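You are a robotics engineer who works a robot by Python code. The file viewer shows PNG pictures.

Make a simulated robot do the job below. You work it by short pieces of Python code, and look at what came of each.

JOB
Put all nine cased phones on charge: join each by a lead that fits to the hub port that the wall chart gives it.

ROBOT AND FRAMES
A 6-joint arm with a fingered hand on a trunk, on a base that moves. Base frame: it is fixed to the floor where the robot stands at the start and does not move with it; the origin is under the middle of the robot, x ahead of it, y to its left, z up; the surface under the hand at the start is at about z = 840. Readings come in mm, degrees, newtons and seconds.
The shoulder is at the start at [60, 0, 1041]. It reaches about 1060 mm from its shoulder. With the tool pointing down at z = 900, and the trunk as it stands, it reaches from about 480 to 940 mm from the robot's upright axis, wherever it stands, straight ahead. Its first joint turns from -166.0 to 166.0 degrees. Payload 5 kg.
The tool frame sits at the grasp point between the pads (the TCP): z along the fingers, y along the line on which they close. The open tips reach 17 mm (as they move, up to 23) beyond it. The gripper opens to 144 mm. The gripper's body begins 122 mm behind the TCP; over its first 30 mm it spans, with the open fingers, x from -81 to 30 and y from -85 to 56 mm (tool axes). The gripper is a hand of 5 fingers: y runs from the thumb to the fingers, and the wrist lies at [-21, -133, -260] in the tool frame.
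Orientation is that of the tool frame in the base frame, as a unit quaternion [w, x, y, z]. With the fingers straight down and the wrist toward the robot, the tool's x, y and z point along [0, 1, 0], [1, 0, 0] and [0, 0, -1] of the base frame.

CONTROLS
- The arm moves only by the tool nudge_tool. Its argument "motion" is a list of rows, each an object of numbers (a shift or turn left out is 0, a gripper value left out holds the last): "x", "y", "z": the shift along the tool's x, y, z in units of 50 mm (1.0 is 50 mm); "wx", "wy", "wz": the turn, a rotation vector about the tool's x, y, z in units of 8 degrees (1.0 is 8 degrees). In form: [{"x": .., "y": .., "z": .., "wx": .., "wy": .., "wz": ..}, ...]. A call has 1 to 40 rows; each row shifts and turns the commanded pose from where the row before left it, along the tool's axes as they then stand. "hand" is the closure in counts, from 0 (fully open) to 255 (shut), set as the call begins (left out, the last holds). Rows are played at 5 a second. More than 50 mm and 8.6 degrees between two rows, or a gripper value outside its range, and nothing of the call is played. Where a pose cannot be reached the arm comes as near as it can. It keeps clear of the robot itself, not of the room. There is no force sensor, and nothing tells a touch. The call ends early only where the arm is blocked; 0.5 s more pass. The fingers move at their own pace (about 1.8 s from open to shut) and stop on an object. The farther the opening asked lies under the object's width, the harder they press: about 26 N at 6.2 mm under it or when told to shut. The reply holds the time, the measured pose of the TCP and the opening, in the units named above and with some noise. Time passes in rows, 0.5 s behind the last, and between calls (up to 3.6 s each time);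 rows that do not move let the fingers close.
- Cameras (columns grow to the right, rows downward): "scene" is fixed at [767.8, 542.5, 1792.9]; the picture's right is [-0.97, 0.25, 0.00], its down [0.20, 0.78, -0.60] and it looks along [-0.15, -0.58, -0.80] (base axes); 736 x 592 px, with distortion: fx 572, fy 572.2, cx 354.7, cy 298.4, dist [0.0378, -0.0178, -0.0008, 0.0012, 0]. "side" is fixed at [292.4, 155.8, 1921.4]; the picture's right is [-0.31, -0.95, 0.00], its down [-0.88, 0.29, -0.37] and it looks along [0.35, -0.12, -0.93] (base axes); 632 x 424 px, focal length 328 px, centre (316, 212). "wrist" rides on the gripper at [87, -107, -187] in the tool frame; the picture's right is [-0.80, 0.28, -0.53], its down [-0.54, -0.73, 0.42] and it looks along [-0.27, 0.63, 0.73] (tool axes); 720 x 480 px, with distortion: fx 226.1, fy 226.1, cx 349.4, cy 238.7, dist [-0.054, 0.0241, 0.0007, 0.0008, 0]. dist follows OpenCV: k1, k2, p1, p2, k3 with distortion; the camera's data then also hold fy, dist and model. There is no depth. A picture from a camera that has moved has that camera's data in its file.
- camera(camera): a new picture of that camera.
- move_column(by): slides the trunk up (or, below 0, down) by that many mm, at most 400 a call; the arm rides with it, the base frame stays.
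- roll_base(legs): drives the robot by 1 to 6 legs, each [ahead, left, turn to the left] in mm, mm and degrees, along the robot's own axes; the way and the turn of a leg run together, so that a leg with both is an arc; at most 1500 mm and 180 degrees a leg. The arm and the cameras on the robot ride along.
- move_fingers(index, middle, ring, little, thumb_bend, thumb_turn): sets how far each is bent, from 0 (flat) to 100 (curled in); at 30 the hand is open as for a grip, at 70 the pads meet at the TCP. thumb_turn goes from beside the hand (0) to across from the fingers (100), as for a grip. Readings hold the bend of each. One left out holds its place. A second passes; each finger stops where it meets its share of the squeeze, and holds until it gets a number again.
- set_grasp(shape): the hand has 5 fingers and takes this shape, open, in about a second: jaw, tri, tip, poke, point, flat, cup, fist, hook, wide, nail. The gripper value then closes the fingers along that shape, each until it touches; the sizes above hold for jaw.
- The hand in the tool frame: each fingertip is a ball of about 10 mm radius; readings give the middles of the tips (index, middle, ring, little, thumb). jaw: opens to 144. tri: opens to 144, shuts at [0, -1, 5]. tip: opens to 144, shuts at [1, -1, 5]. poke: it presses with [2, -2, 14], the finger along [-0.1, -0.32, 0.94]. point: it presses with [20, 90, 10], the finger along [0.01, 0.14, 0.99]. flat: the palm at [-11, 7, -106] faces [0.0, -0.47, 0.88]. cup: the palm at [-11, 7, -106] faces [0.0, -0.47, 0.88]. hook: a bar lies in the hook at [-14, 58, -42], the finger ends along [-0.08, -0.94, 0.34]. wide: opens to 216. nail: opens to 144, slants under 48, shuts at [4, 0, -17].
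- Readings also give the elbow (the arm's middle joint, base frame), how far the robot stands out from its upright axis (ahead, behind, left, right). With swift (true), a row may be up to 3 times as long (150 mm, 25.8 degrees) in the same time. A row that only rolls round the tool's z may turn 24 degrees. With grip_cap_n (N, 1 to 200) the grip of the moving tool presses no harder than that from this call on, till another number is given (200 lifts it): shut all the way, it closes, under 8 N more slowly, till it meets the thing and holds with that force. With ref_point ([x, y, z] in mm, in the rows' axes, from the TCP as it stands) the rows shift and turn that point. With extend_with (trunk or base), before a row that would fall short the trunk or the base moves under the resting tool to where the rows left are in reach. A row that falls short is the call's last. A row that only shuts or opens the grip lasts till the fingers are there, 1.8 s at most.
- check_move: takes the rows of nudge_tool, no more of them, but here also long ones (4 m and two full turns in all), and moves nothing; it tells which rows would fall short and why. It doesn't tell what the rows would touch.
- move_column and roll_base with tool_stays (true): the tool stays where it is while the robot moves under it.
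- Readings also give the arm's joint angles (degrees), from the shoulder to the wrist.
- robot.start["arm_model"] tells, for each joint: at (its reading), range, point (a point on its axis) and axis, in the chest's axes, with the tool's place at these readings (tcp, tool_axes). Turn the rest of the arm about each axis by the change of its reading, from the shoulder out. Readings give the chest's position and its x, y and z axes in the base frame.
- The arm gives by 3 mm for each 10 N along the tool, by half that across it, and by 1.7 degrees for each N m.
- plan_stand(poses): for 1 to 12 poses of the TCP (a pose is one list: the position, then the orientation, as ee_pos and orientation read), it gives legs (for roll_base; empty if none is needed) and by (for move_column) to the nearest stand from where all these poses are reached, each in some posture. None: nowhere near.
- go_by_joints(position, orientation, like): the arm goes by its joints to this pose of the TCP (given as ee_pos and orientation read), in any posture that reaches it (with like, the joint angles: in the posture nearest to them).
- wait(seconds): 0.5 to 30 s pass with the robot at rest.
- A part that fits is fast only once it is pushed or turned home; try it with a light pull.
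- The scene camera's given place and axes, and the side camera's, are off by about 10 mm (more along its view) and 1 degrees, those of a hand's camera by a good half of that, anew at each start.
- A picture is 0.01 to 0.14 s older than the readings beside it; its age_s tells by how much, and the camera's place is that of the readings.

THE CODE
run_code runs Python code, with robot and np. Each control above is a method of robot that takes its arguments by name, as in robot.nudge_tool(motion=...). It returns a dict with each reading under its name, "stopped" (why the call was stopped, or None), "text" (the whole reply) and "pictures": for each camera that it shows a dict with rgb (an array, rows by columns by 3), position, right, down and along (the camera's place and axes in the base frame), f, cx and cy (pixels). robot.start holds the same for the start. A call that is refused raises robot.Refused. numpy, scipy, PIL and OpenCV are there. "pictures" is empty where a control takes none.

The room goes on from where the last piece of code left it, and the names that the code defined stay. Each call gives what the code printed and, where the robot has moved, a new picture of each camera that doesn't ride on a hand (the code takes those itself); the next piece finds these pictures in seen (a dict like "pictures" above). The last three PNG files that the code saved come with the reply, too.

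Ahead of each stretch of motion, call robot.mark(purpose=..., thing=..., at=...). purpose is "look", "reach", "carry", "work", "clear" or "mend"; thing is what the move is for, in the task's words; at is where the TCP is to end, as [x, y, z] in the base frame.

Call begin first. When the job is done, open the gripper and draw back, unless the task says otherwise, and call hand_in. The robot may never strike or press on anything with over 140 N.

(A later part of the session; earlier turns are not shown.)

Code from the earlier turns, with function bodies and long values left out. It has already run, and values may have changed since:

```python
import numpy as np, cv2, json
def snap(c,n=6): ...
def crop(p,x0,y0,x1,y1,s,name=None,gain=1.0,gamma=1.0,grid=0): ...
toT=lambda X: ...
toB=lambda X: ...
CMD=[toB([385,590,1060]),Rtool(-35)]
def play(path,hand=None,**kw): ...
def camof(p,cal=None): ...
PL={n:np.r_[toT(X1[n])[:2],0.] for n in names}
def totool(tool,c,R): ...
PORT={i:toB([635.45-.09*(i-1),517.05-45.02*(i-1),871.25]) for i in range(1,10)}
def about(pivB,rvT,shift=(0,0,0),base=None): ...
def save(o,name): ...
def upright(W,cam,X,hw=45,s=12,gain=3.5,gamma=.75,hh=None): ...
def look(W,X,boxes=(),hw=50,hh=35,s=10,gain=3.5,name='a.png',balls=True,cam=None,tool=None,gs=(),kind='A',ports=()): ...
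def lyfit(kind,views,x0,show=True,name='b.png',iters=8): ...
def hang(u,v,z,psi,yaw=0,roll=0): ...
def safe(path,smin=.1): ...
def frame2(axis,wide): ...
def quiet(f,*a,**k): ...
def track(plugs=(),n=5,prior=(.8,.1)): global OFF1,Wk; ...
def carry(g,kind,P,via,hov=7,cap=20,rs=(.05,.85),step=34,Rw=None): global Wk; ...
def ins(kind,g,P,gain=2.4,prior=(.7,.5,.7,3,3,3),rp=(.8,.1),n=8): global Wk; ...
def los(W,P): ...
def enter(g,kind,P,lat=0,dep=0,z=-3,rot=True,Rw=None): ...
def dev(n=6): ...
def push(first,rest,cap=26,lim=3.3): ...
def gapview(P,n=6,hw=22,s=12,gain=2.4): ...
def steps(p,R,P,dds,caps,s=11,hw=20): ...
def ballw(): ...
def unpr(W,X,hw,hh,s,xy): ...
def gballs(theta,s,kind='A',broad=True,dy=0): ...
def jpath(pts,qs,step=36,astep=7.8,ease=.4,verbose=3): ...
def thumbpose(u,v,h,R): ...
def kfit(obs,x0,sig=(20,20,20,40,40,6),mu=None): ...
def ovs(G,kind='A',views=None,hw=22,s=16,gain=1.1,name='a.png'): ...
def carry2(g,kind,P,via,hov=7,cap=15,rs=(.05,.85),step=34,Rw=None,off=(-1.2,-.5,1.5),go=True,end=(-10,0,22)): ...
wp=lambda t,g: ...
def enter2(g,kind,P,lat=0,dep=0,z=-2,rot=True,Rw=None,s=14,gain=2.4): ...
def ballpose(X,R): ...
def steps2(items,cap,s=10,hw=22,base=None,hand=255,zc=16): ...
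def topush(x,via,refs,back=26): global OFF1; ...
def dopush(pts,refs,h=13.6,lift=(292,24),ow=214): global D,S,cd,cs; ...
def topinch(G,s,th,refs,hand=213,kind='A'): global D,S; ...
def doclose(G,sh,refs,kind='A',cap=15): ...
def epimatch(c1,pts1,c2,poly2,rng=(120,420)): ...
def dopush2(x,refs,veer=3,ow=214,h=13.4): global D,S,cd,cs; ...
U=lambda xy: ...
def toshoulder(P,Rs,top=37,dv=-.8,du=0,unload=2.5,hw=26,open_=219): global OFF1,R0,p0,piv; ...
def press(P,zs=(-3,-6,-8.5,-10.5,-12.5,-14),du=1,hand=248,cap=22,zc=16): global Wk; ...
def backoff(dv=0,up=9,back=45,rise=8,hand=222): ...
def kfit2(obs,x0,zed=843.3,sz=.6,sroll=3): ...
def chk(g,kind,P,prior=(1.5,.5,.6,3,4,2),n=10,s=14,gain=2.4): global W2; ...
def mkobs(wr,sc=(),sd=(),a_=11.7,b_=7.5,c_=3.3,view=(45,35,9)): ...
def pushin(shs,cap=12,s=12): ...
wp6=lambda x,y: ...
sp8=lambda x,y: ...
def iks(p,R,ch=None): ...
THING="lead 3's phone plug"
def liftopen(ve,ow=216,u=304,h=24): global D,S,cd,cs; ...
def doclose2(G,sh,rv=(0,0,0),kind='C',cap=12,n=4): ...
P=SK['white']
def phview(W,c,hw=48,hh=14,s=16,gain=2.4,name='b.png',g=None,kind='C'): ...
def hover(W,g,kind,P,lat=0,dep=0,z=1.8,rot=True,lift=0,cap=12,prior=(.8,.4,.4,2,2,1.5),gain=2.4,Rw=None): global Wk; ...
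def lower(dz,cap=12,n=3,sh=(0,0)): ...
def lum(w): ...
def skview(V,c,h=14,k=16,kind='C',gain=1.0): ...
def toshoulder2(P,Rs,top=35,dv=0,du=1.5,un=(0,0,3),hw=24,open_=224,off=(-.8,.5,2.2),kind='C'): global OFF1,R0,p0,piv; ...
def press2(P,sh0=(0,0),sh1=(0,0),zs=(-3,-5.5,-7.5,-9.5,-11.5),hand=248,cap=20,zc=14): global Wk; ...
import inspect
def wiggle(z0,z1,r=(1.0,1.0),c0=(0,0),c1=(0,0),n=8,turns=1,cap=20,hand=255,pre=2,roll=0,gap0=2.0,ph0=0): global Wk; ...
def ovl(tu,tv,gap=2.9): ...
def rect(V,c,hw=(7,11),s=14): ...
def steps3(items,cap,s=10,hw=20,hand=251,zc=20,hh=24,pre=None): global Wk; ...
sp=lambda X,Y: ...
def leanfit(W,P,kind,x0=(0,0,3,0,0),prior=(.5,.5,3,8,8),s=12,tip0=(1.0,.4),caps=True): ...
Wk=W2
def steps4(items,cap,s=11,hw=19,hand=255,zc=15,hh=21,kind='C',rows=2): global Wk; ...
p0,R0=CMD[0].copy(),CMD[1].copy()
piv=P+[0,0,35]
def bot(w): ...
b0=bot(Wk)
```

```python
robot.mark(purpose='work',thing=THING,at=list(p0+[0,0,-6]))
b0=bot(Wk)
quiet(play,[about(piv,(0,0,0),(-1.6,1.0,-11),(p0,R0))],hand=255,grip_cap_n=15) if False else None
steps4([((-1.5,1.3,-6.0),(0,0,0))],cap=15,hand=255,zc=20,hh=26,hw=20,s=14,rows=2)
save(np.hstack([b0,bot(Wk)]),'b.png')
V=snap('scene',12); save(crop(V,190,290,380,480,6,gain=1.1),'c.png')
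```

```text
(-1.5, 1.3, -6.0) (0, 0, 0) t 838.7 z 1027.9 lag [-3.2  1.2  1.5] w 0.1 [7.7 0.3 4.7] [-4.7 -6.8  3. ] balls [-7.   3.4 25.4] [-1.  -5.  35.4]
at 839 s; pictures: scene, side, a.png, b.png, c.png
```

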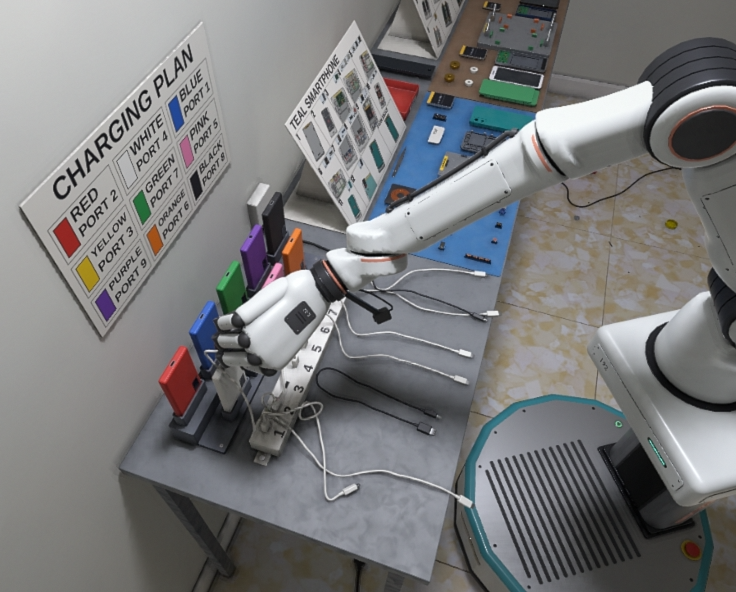

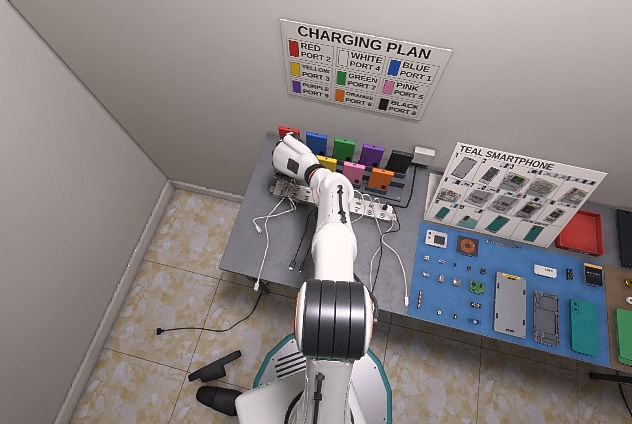

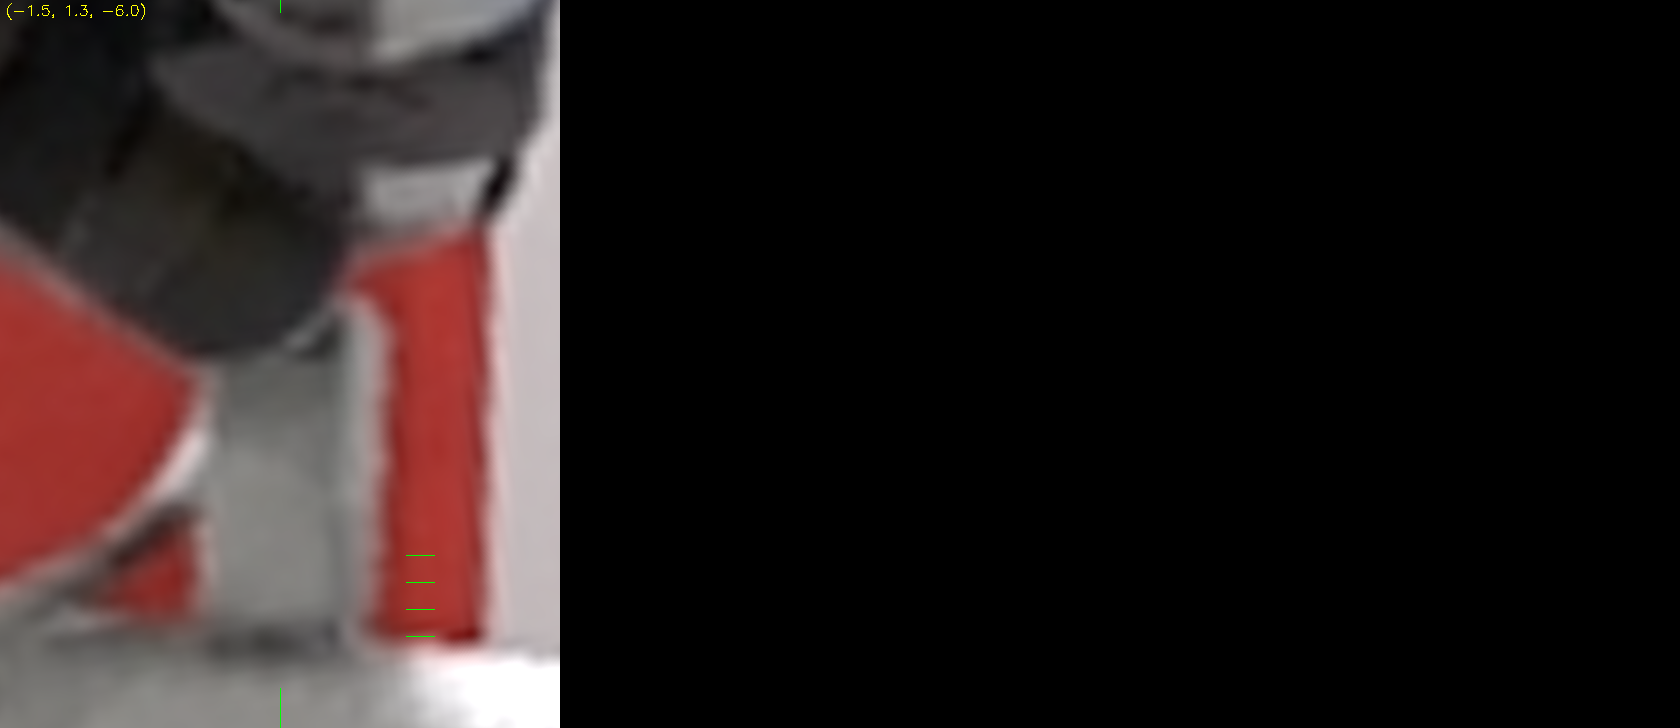

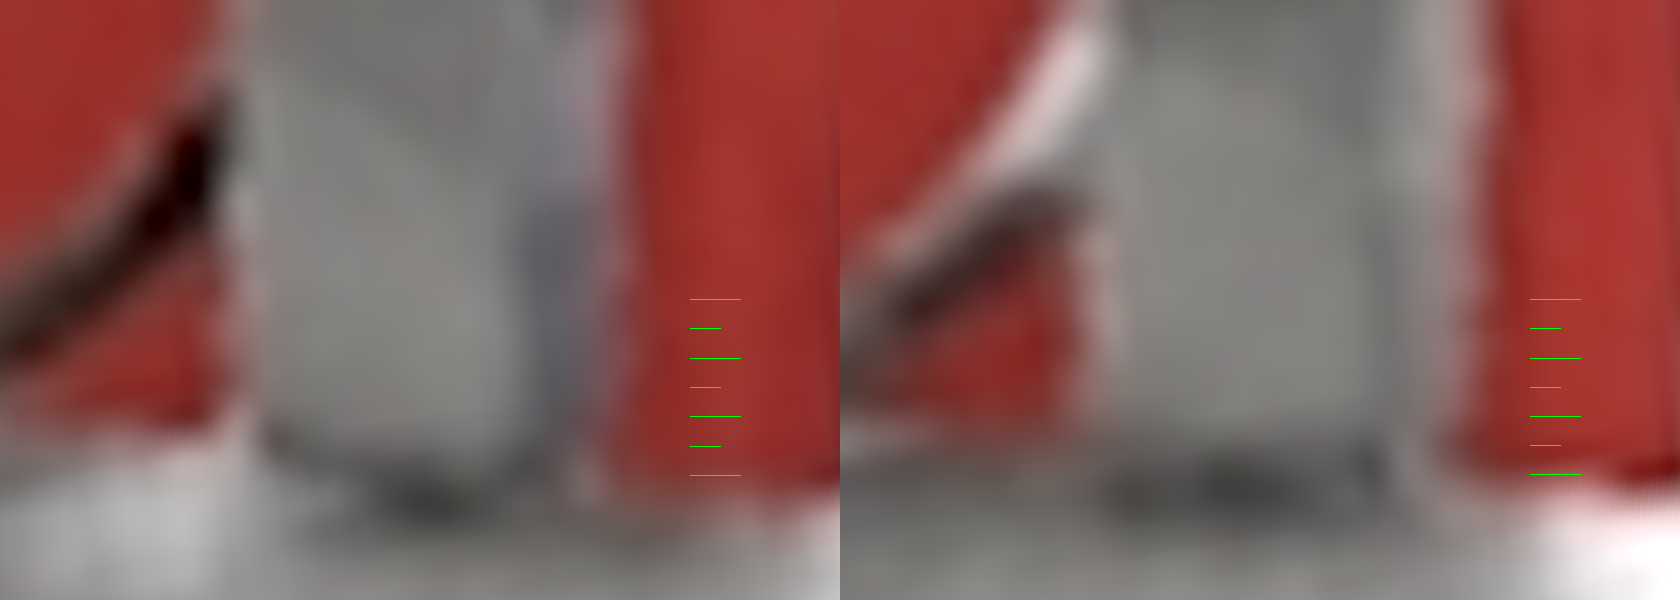

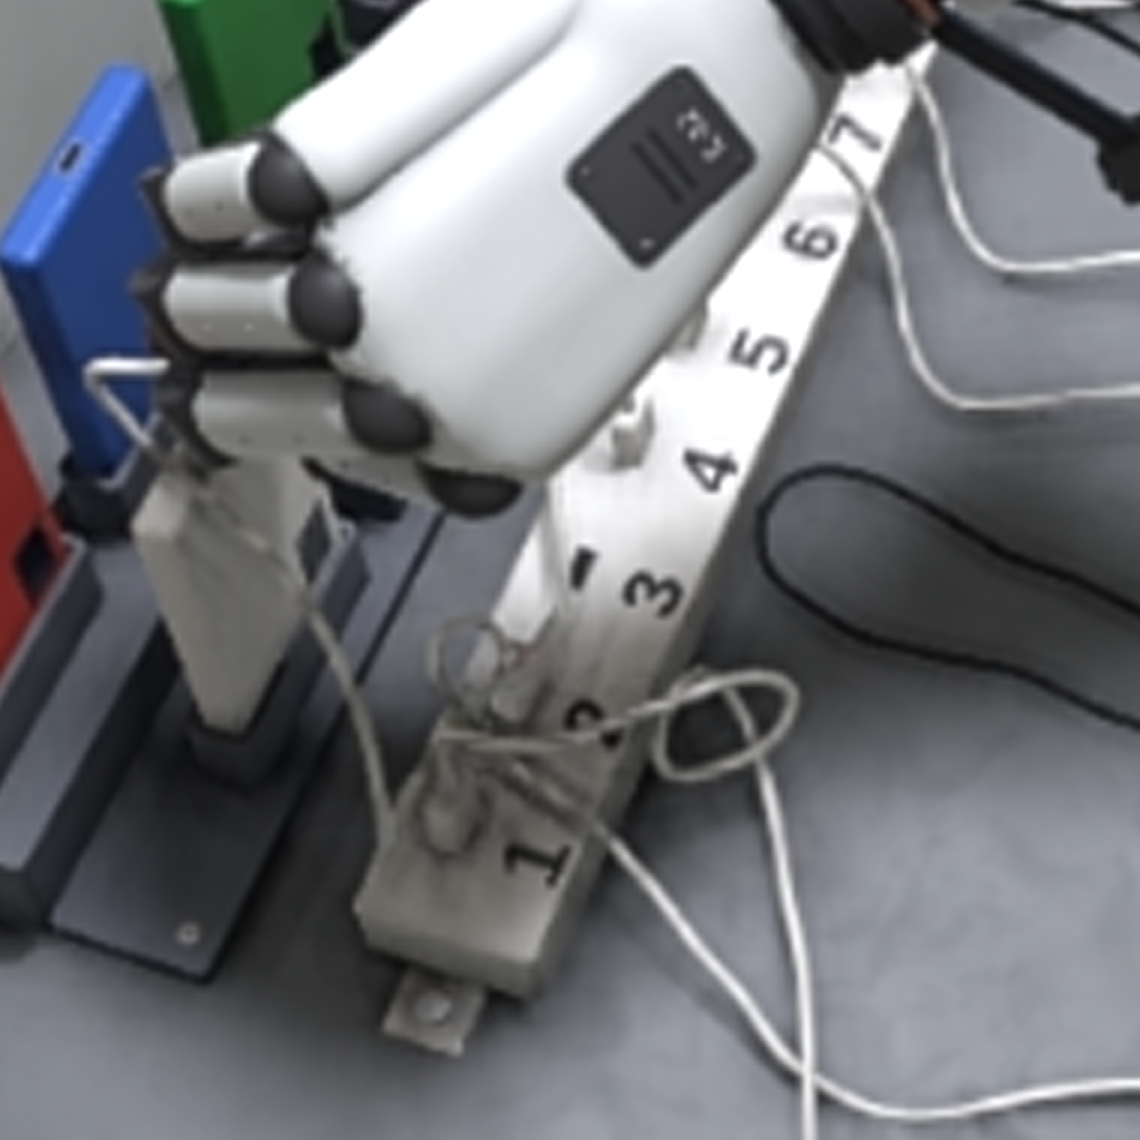

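```python
c=(CMD[0].copy(),CMD[1].copy())
e=(c[0]+toB([-6,-.5,5]),c[1])
robot.mark(purpose='clear',thing=THING,at=list(e[0]))
play(safe([(c[0]+toB([-3,0,.5]),c[1]),(c[0]+toB([-5,-.3,2.5]),c[1]),e,e]),hand=222,grip_cap_n=12)
track(n=20)
look(Wk,P+[0,0,16],hw=24,hh=26,s=14,gain=2.6,tool=Wk['tool'],cam=Wk['camr'],ports=[P],name='b.png',kind='C',balls=False)
G,im=leanfit(Wk,P,'C',x0=(-.5,-.5,.7,1,0)); save(im,'a.png'); print(toT(G[0]-P)); save(bot(Wk),'c.png')
```

```text
rows 4 jstep 1 smin 0.24 [ 23.  31. 104. -52. -42.  -8.] [ 23.  32. 104. -52. -42.  -7.] cam z 1053
t 840.1 T [ 702.106  478.304 1032.9  ] alpha 54.2 y [0.001 0.992 0.123] w 17.7 stop None q [22.6, 30.9, 0.0, 104.8, -52.6, -42.3, -6.9] chest [52.1, 202.0, 1169.3]
   n 4 cmd [ 701.887  478.086 1031.365] meas-cmd [0.219 0.217 1.535] rot [ 0.045  0.011 -0.062] tips [1.4, 18.5, 6.2] [0.2, -21.5, 4.8]
resect n 6 6 cost 30/136 d [ 0.901 -0.154  0.007  0.086 -0.085  0.112] tool [ 701.364  477.528 1032.97 ] -cmd [-0.523 -0.558  1.606] rot [0.133 0.18  0.107]
tip 0.39 0.08 gap 0.41 lean u 0.5 v -0.6 cost 2.55
[ 0.552 -0.097 12.309]
at 840 s; pictures: scene, side, b.png, a.png, c.png
```

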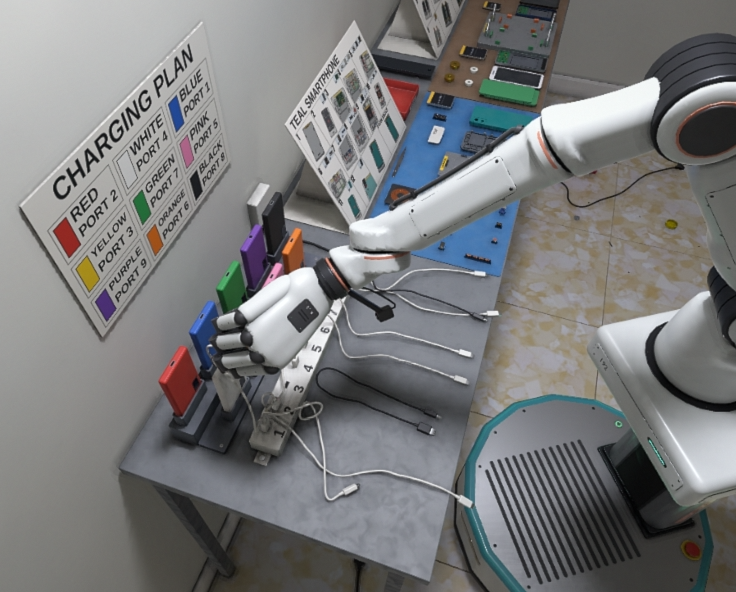

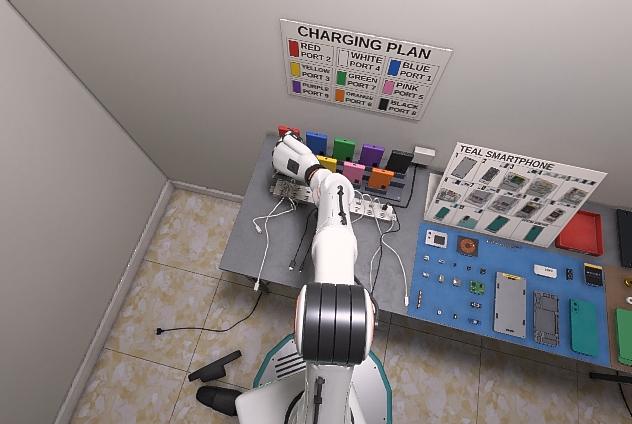

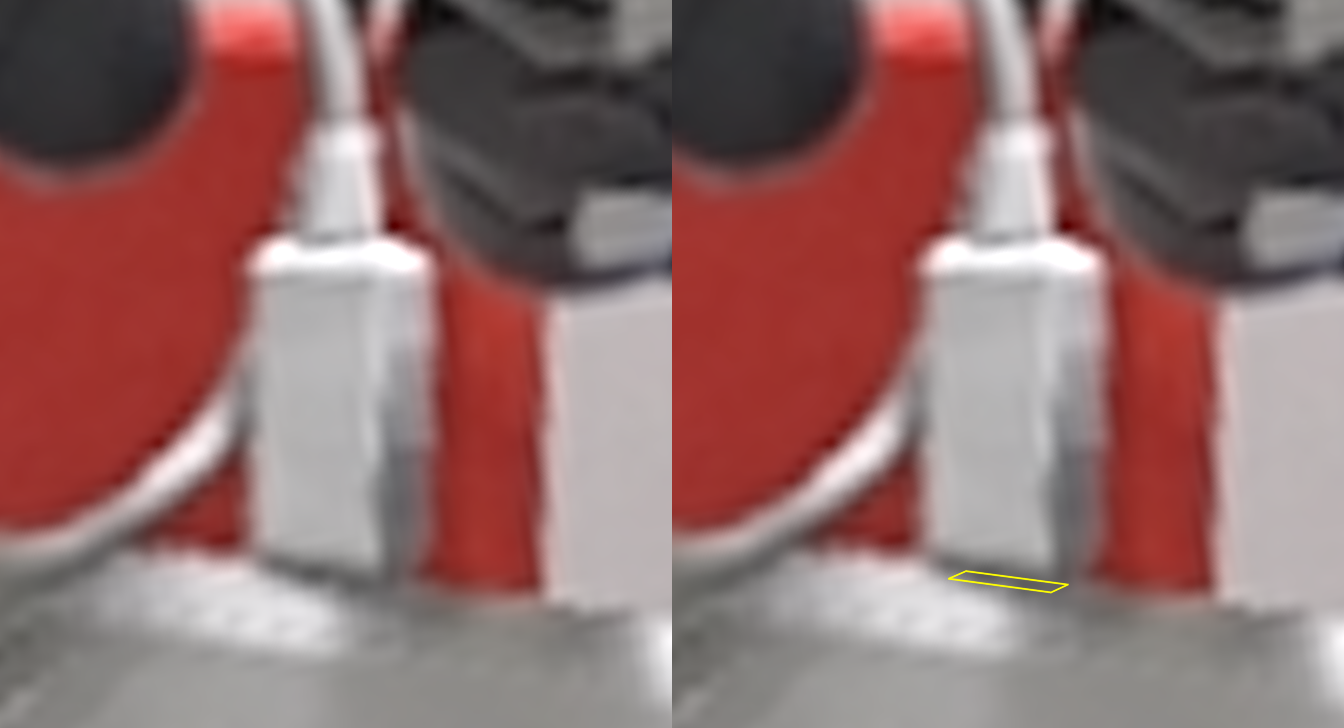

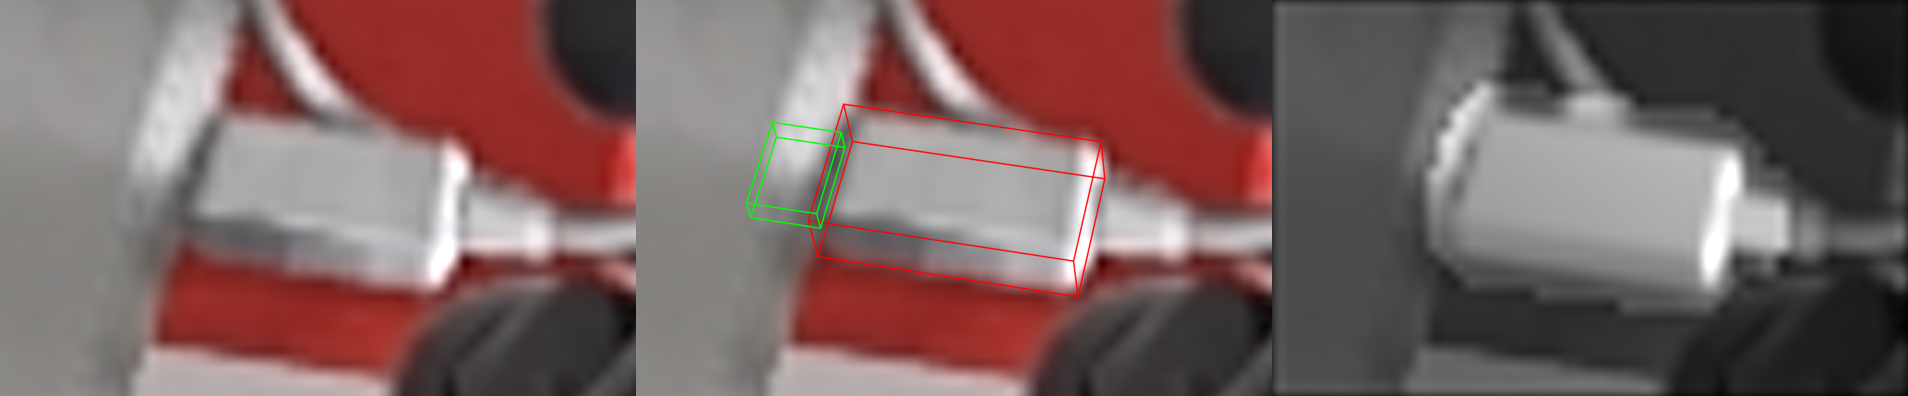

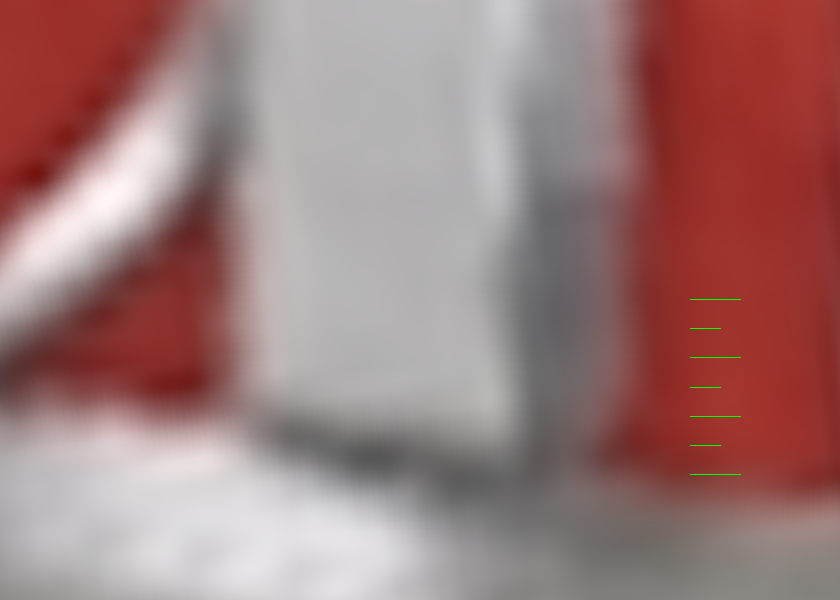

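```python
W3=Wk
Xc=toB([640,455,915])
o,pr,sc=upright(Wk,Wk['camr'],Xc,hw=110,hh=85,s=6,gain=2.2)
for i in (1,2,3,4): 
    q=pr(PORT[i])[0]; cv2.circle(o,(int(q[0]),int(q[1])),3,(255,255,0),-1)
save(o,'a.png')
S=snap('scene',16); D=snap('side',16)
save(crop(S,230,345,330,465,10,gain=1.25,grid=10),'b.png')
save(crop(D,262,160,342,235,14,gain=1.0,grid=10),'c.png'); print(toT(Wk['camr'].pos))
```

```text
[ 497.66   361.789 1054.643]
at 840 s; pictures: a.png, b.png, c.png
```

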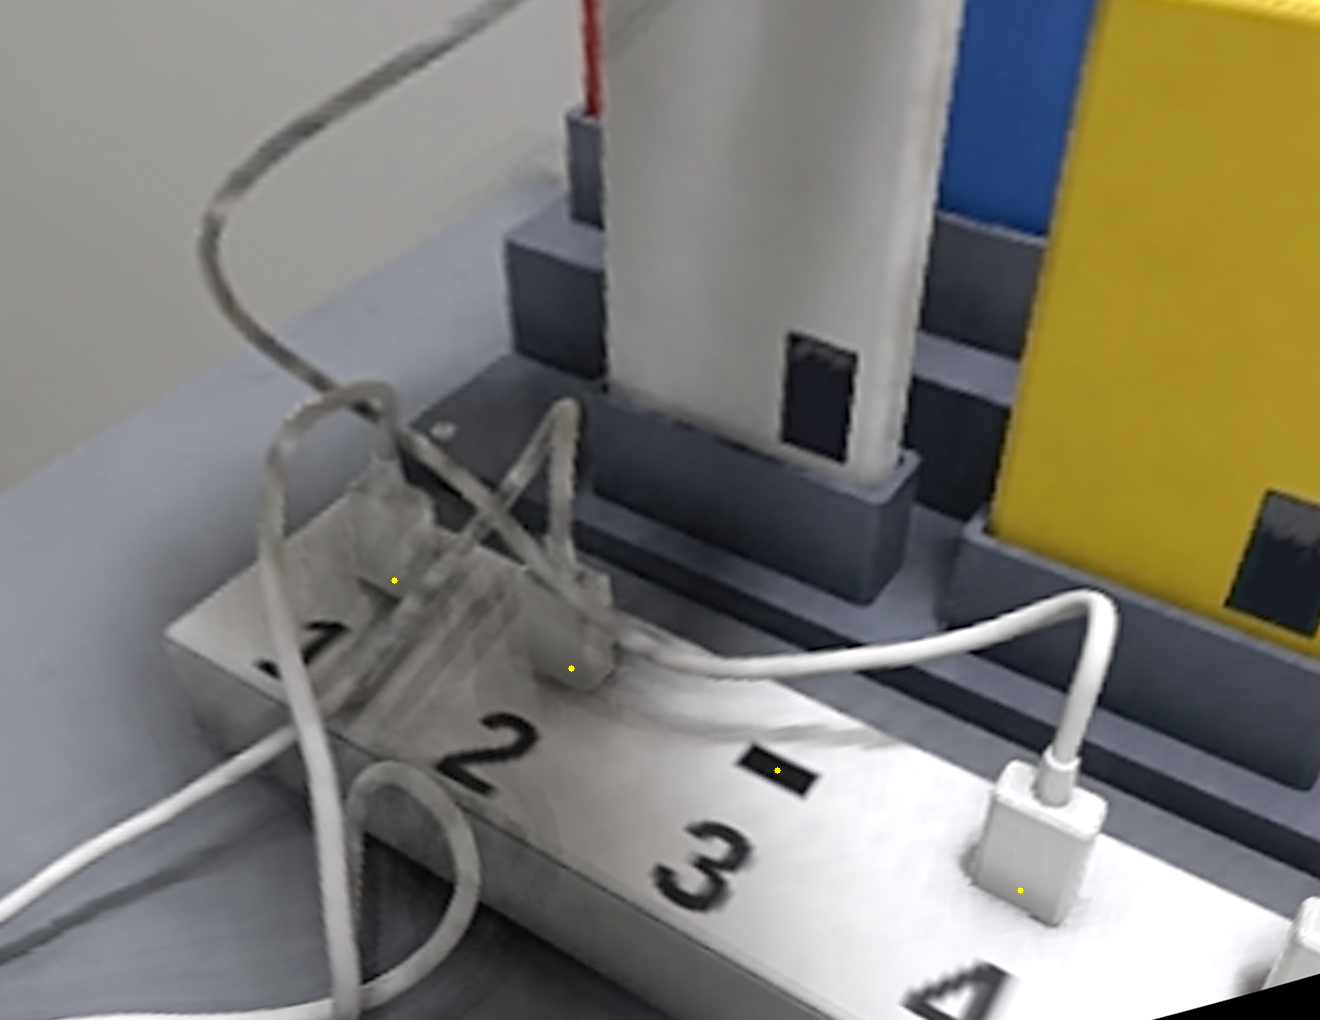

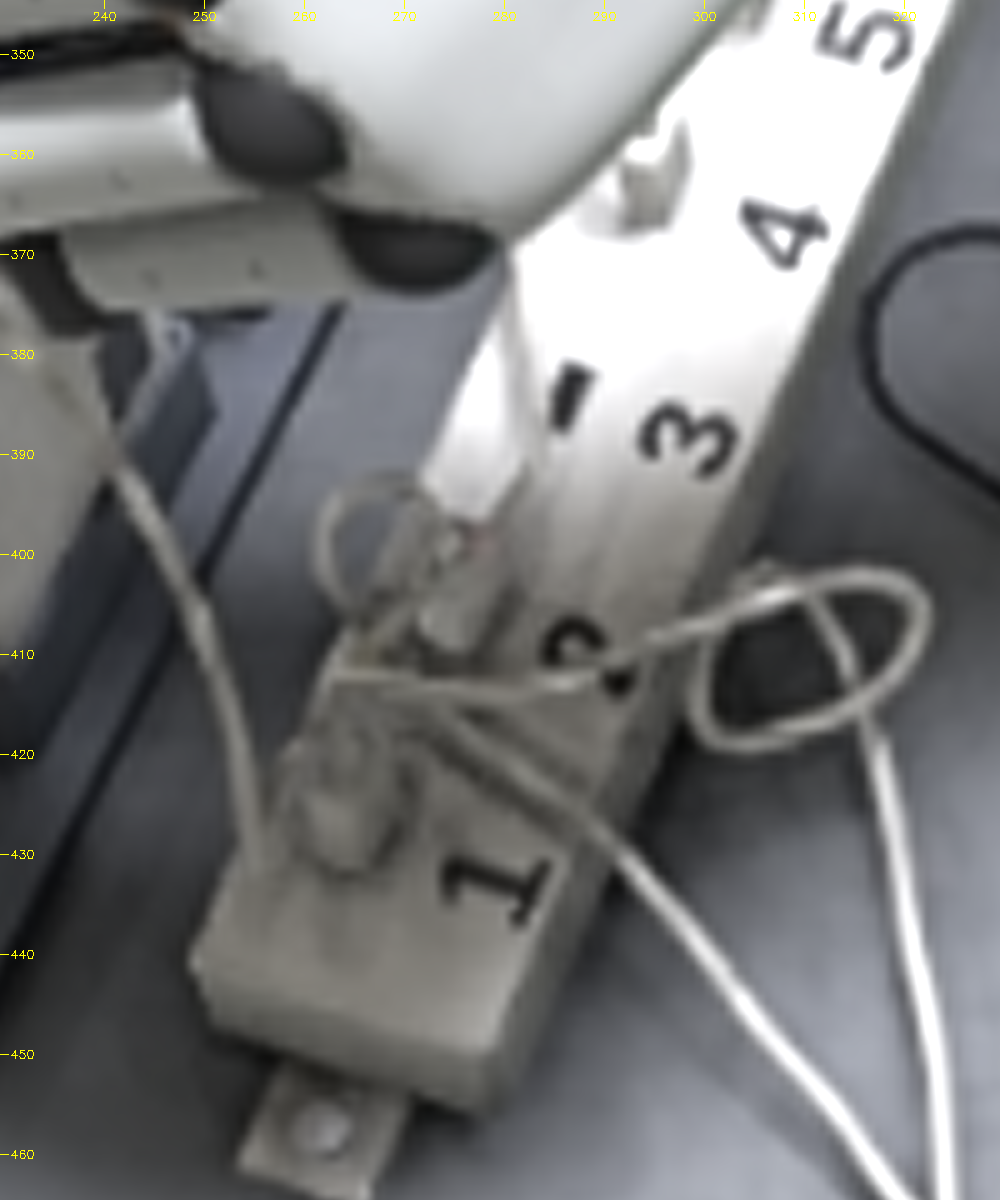

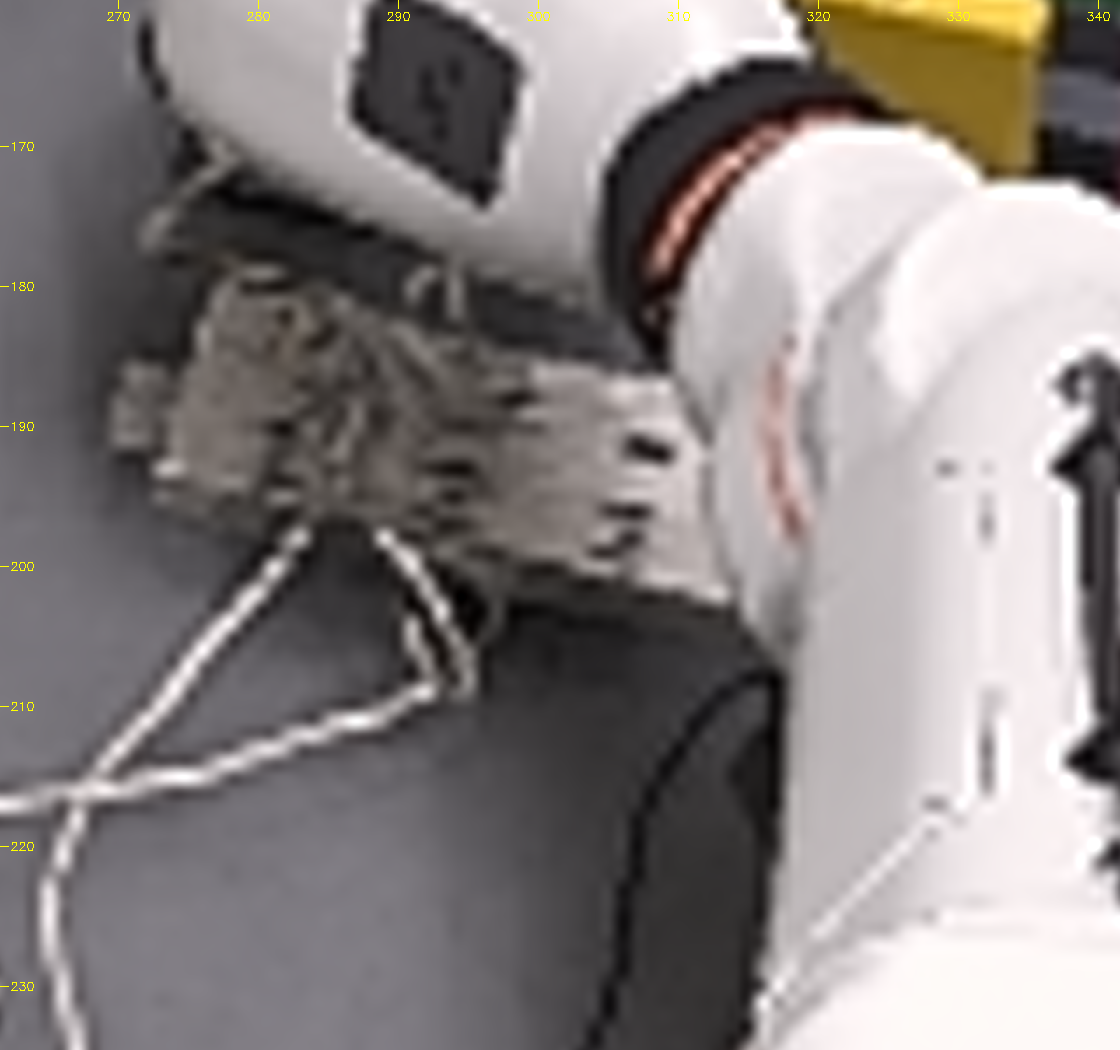

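```python
cs=camof(S); cd=camof(D)
pw=[np.ravel(unpr(Wk,Xc,110,85,6,xy)) for xy in [(1040,608),(950,640),(860,660),(770,668),(690,663),(620,630),(540,565),(470,490),(400,435),(300,365),(215,280),(215,210),(330,110)]]
poly=[(279.5,365),(280.5,371),(281.7,378),(283,385),(283.2,390),(280,396),(275,402),(269,411),(262,422),(257,430),(255,431),(253.5,420),(249.5,405),(243,393),(235,380)]
epimatch(Wk['camr'],pw,cs,poly,rng=(150,330))
for i in (1,2,3,4): print(i,toT(PORT[i]))
```

```text
[169.631 330.33 ] [665. 396. 904.] err 9.0 span 15
[165.292 310.305] [655. 407. 899.] err 0.5 span 4
[164.209 290.233] [647. 419. 893.] err 0.1 span 3
[166.381 270.472] [639. 432. 891.] err 0.1 span 102
[171.48 253.5 ] [632. 444. 892.] err 0.1 span 96
[183.046 239.999] [629. 456. 895.] err 0.0 span 87
[201.985 226.405] [630. 473. 902.] err 0.1 span 72
[221.363 216.082] [628. 486. 914.] err 0.1 span 59
[235.354 205.632] [629. 502. 919.] err 0.1 span 44
[252.423 191.346] [630. 526. 924.] err 0.1 span 24
[270.462 181.375] [627. 540. 938.] err 0.1 span 17
[282.324 184.858] [616. 521. 962.] err 0.1 span 37
[295.36  207.559] [607. 482. 989.] err 0.1 span 66
1 [635.45 517.05 871.25]
2 [635.36 472.03 871.25]
3 [635.27 427.01 871.25]
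4 [635.18 381.99 871.25]
at 840 s; pictures: none, as the robot has not moved
```

```python
import linecache
xA4=lyfit('A',[(S,cs),(D,cd)],PL['A4'],show=False); print(PL['A4'],PL['C4'])
PL['A4']=xA4
THING="lead 4's hub plug"
topush([xA4[0],xA4[1]+.5,-3],[(655,474,1040),(520,445,1000)],['A4'])
look(Wk,toB([385,405,845]),boxes=['A4'],hw=50,hh=35,s=9,gain=2.6,tool=Wk['tool'],cam=Wk['camr'],name='b.png')
ft=np.array(Wk['read']['fingertips']); print(toT(Wk['tool'][0]+Wk['tool'][1]@ft[0]),toT(Wk['tool'][0]+Wk['tool'][1]@ft[4]))
```

```text
lyfit A [378.261 414.992  -7.306] sd [0.017 0.018 0.11 ] cost 4.64
[378.695 415.312  -2.901] [375.006 383.703  -4.812]
  min {'slab': 10, 'leg': 154, 'slip': 851, 'hub': 114, 'ph': 23, 'wall': 153, 'ph2': 53, 'cords': 6, 'base': 586, 'floor': 874}
   rows 15 jstep 14 smin 0.21 [  22.   17.  107. -118.  -60.   -4.] [ 25.  32. 114. -56. -37.  84.] cam z 1069
t 843.6 T [407.394 416.939 866.8  ] alpha -8.2 y [ 0.001  0.998 -0.067] w 4.5 stop None q [24.3, 32.3, 0.0, 113.2, -116.6, -56.1, 78.7] chest [51.8, 202.1, 1169.3]
   n 15 cmd [406.325 417.453 865.603] meas-cmd [ 1.069 -0.515  1.197] rot [ 0.135  0.194 -0.081] tips [1.8, 11.8, 6.6] [-0.1, -12.8, 4.1]
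resect n 18 1 cost 25/66 d [-2.777  0.795 -0.996  0.143  0.101 -0.122] tool [404.449 415.68  866.985] -cmd [-1.875 -1.774  1.382] rot [ 0.182 -0.111  0.126]
[401.737 427.029 859.922] [404.013 402.636 863.771]
at 844 s; pictures: scene, side, b.png
```

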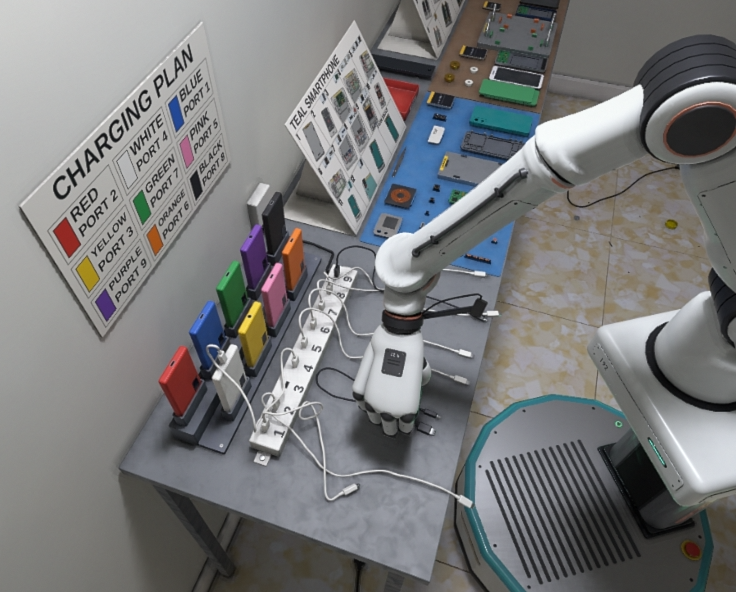

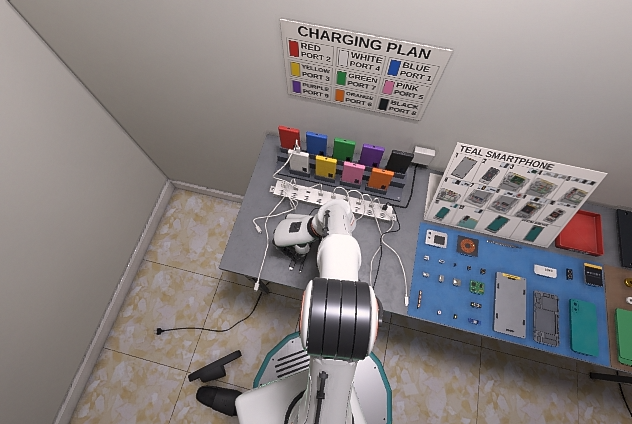

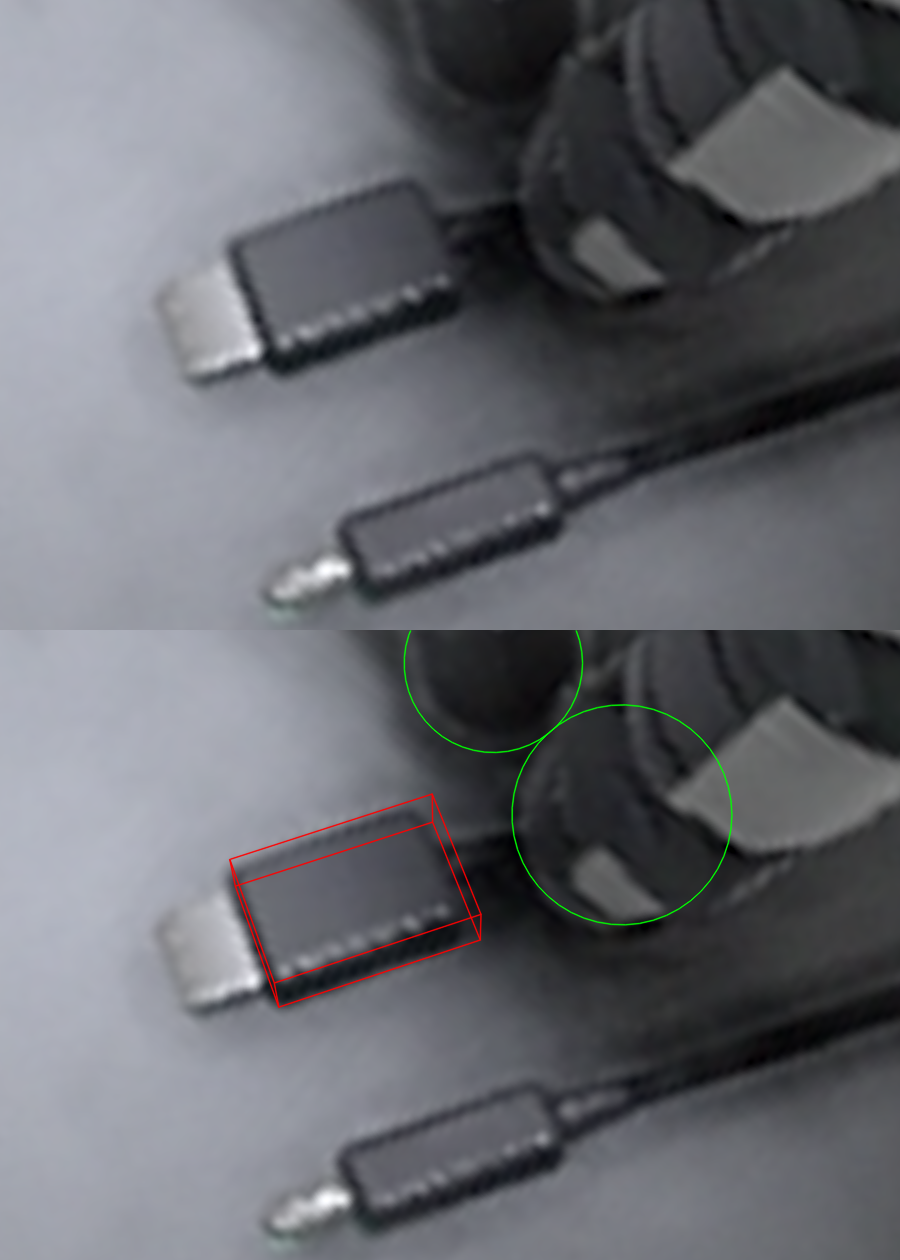

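```python
X=dopush2([378.3,414.3,0],[],veer=4)
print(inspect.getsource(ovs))
```

```text
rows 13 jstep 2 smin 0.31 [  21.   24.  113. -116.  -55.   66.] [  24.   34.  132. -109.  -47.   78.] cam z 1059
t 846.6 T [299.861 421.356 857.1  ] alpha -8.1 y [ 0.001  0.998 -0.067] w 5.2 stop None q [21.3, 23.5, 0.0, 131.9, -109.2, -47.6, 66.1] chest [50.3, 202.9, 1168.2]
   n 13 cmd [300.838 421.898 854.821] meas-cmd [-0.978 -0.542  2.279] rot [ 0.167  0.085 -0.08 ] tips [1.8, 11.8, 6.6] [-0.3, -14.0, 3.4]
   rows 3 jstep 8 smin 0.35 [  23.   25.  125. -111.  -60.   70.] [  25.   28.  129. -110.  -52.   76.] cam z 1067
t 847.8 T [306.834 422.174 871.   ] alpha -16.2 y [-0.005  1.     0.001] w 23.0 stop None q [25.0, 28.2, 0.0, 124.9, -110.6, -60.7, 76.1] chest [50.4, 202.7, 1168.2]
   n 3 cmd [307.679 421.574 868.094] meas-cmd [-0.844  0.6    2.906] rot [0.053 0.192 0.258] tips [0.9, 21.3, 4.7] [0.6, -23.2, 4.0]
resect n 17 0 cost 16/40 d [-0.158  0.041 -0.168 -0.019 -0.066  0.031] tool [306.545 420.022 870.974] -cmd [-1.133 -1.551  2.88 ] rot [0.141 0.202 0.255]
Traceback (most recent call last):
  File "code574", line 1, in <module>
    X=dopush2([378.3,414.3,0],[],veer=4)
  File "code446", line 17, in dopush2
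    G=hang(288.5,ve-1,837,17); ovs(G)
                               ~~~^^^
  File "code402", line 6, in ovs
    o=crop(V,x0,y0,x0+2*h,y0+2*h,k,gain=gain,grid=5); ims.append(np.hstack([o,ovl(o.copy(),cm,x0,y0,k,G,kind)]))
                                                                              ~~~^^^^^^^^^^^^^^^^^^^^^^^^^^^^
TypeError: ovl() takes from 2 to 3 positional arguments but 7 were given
at 848 s; pictures: scene, side
```

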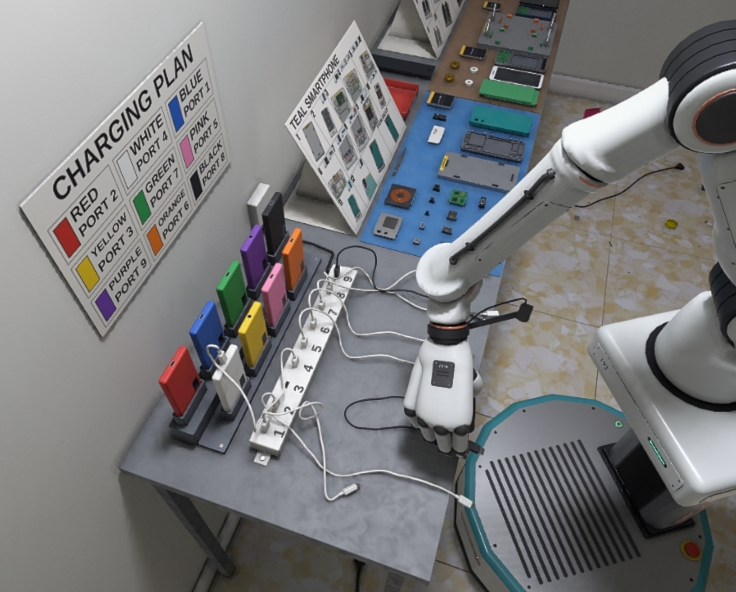

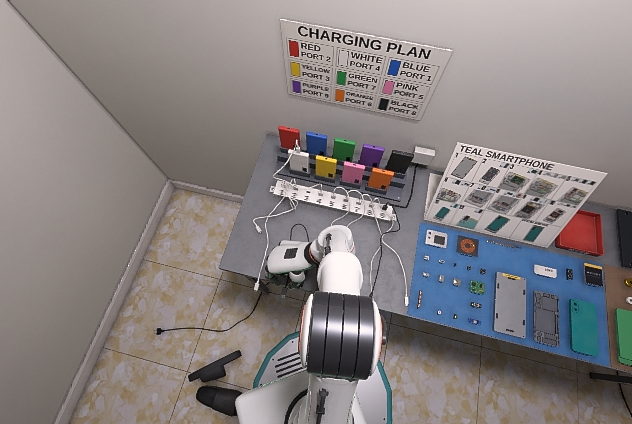

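```python
import ast,re
def restore(name,before=536):
    for k in range(before,-1,-1):
        src=''.join(linecache.cache['code%d'%k][2])
        try: t=ast.parse(src)
        except: continue
        for n in t.body[::-1]:
            if isinstance(n,ast.FunctionDef) and n.name==name:
                exec(compile(ast.Module([n],[]),'code%d'%k,'exec'),globals()); print('restored',name,'from',k); return
old=set()
for k in range(0,532):
    for m in re.finditer(r'^(?:def (\w+)\(|class (\w+)|(\w+)\s*=\s*lambda)',''.join(linecache.cache['code%d'%k][2]),re.M): old.add(m.group(1) or m.group(2) or m.group(3))
print('non-callable now:',[n for n in old if not callable(globals().get(n))])
print('redefined:',[n for n in old if hasattr(globals().get(n),'__code__') and globals()[n].__code__.co_filename.startswith('code') and int(globals()[n].__code__.co_filename[4:])>=532])
restore('ovl',532)
ve=414.3+.5+4; X=toB([290,ve,835]); G=hang(292,ve-1,838,12); ovs(G)
look(Wk,X,hw=45,hh=35,s=9,gain=2.6,gs=[totool(Wk['tool'],*G)],tool=Wk['tool'],cam=Wk['camr'],name='b.png')
```

```text
non-callable now: ['best', 'res', 'R2', 'Rq']
redefined: ['ovl']
restored ovl from 335
at 848 s; pictures: a.png, b.png
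```

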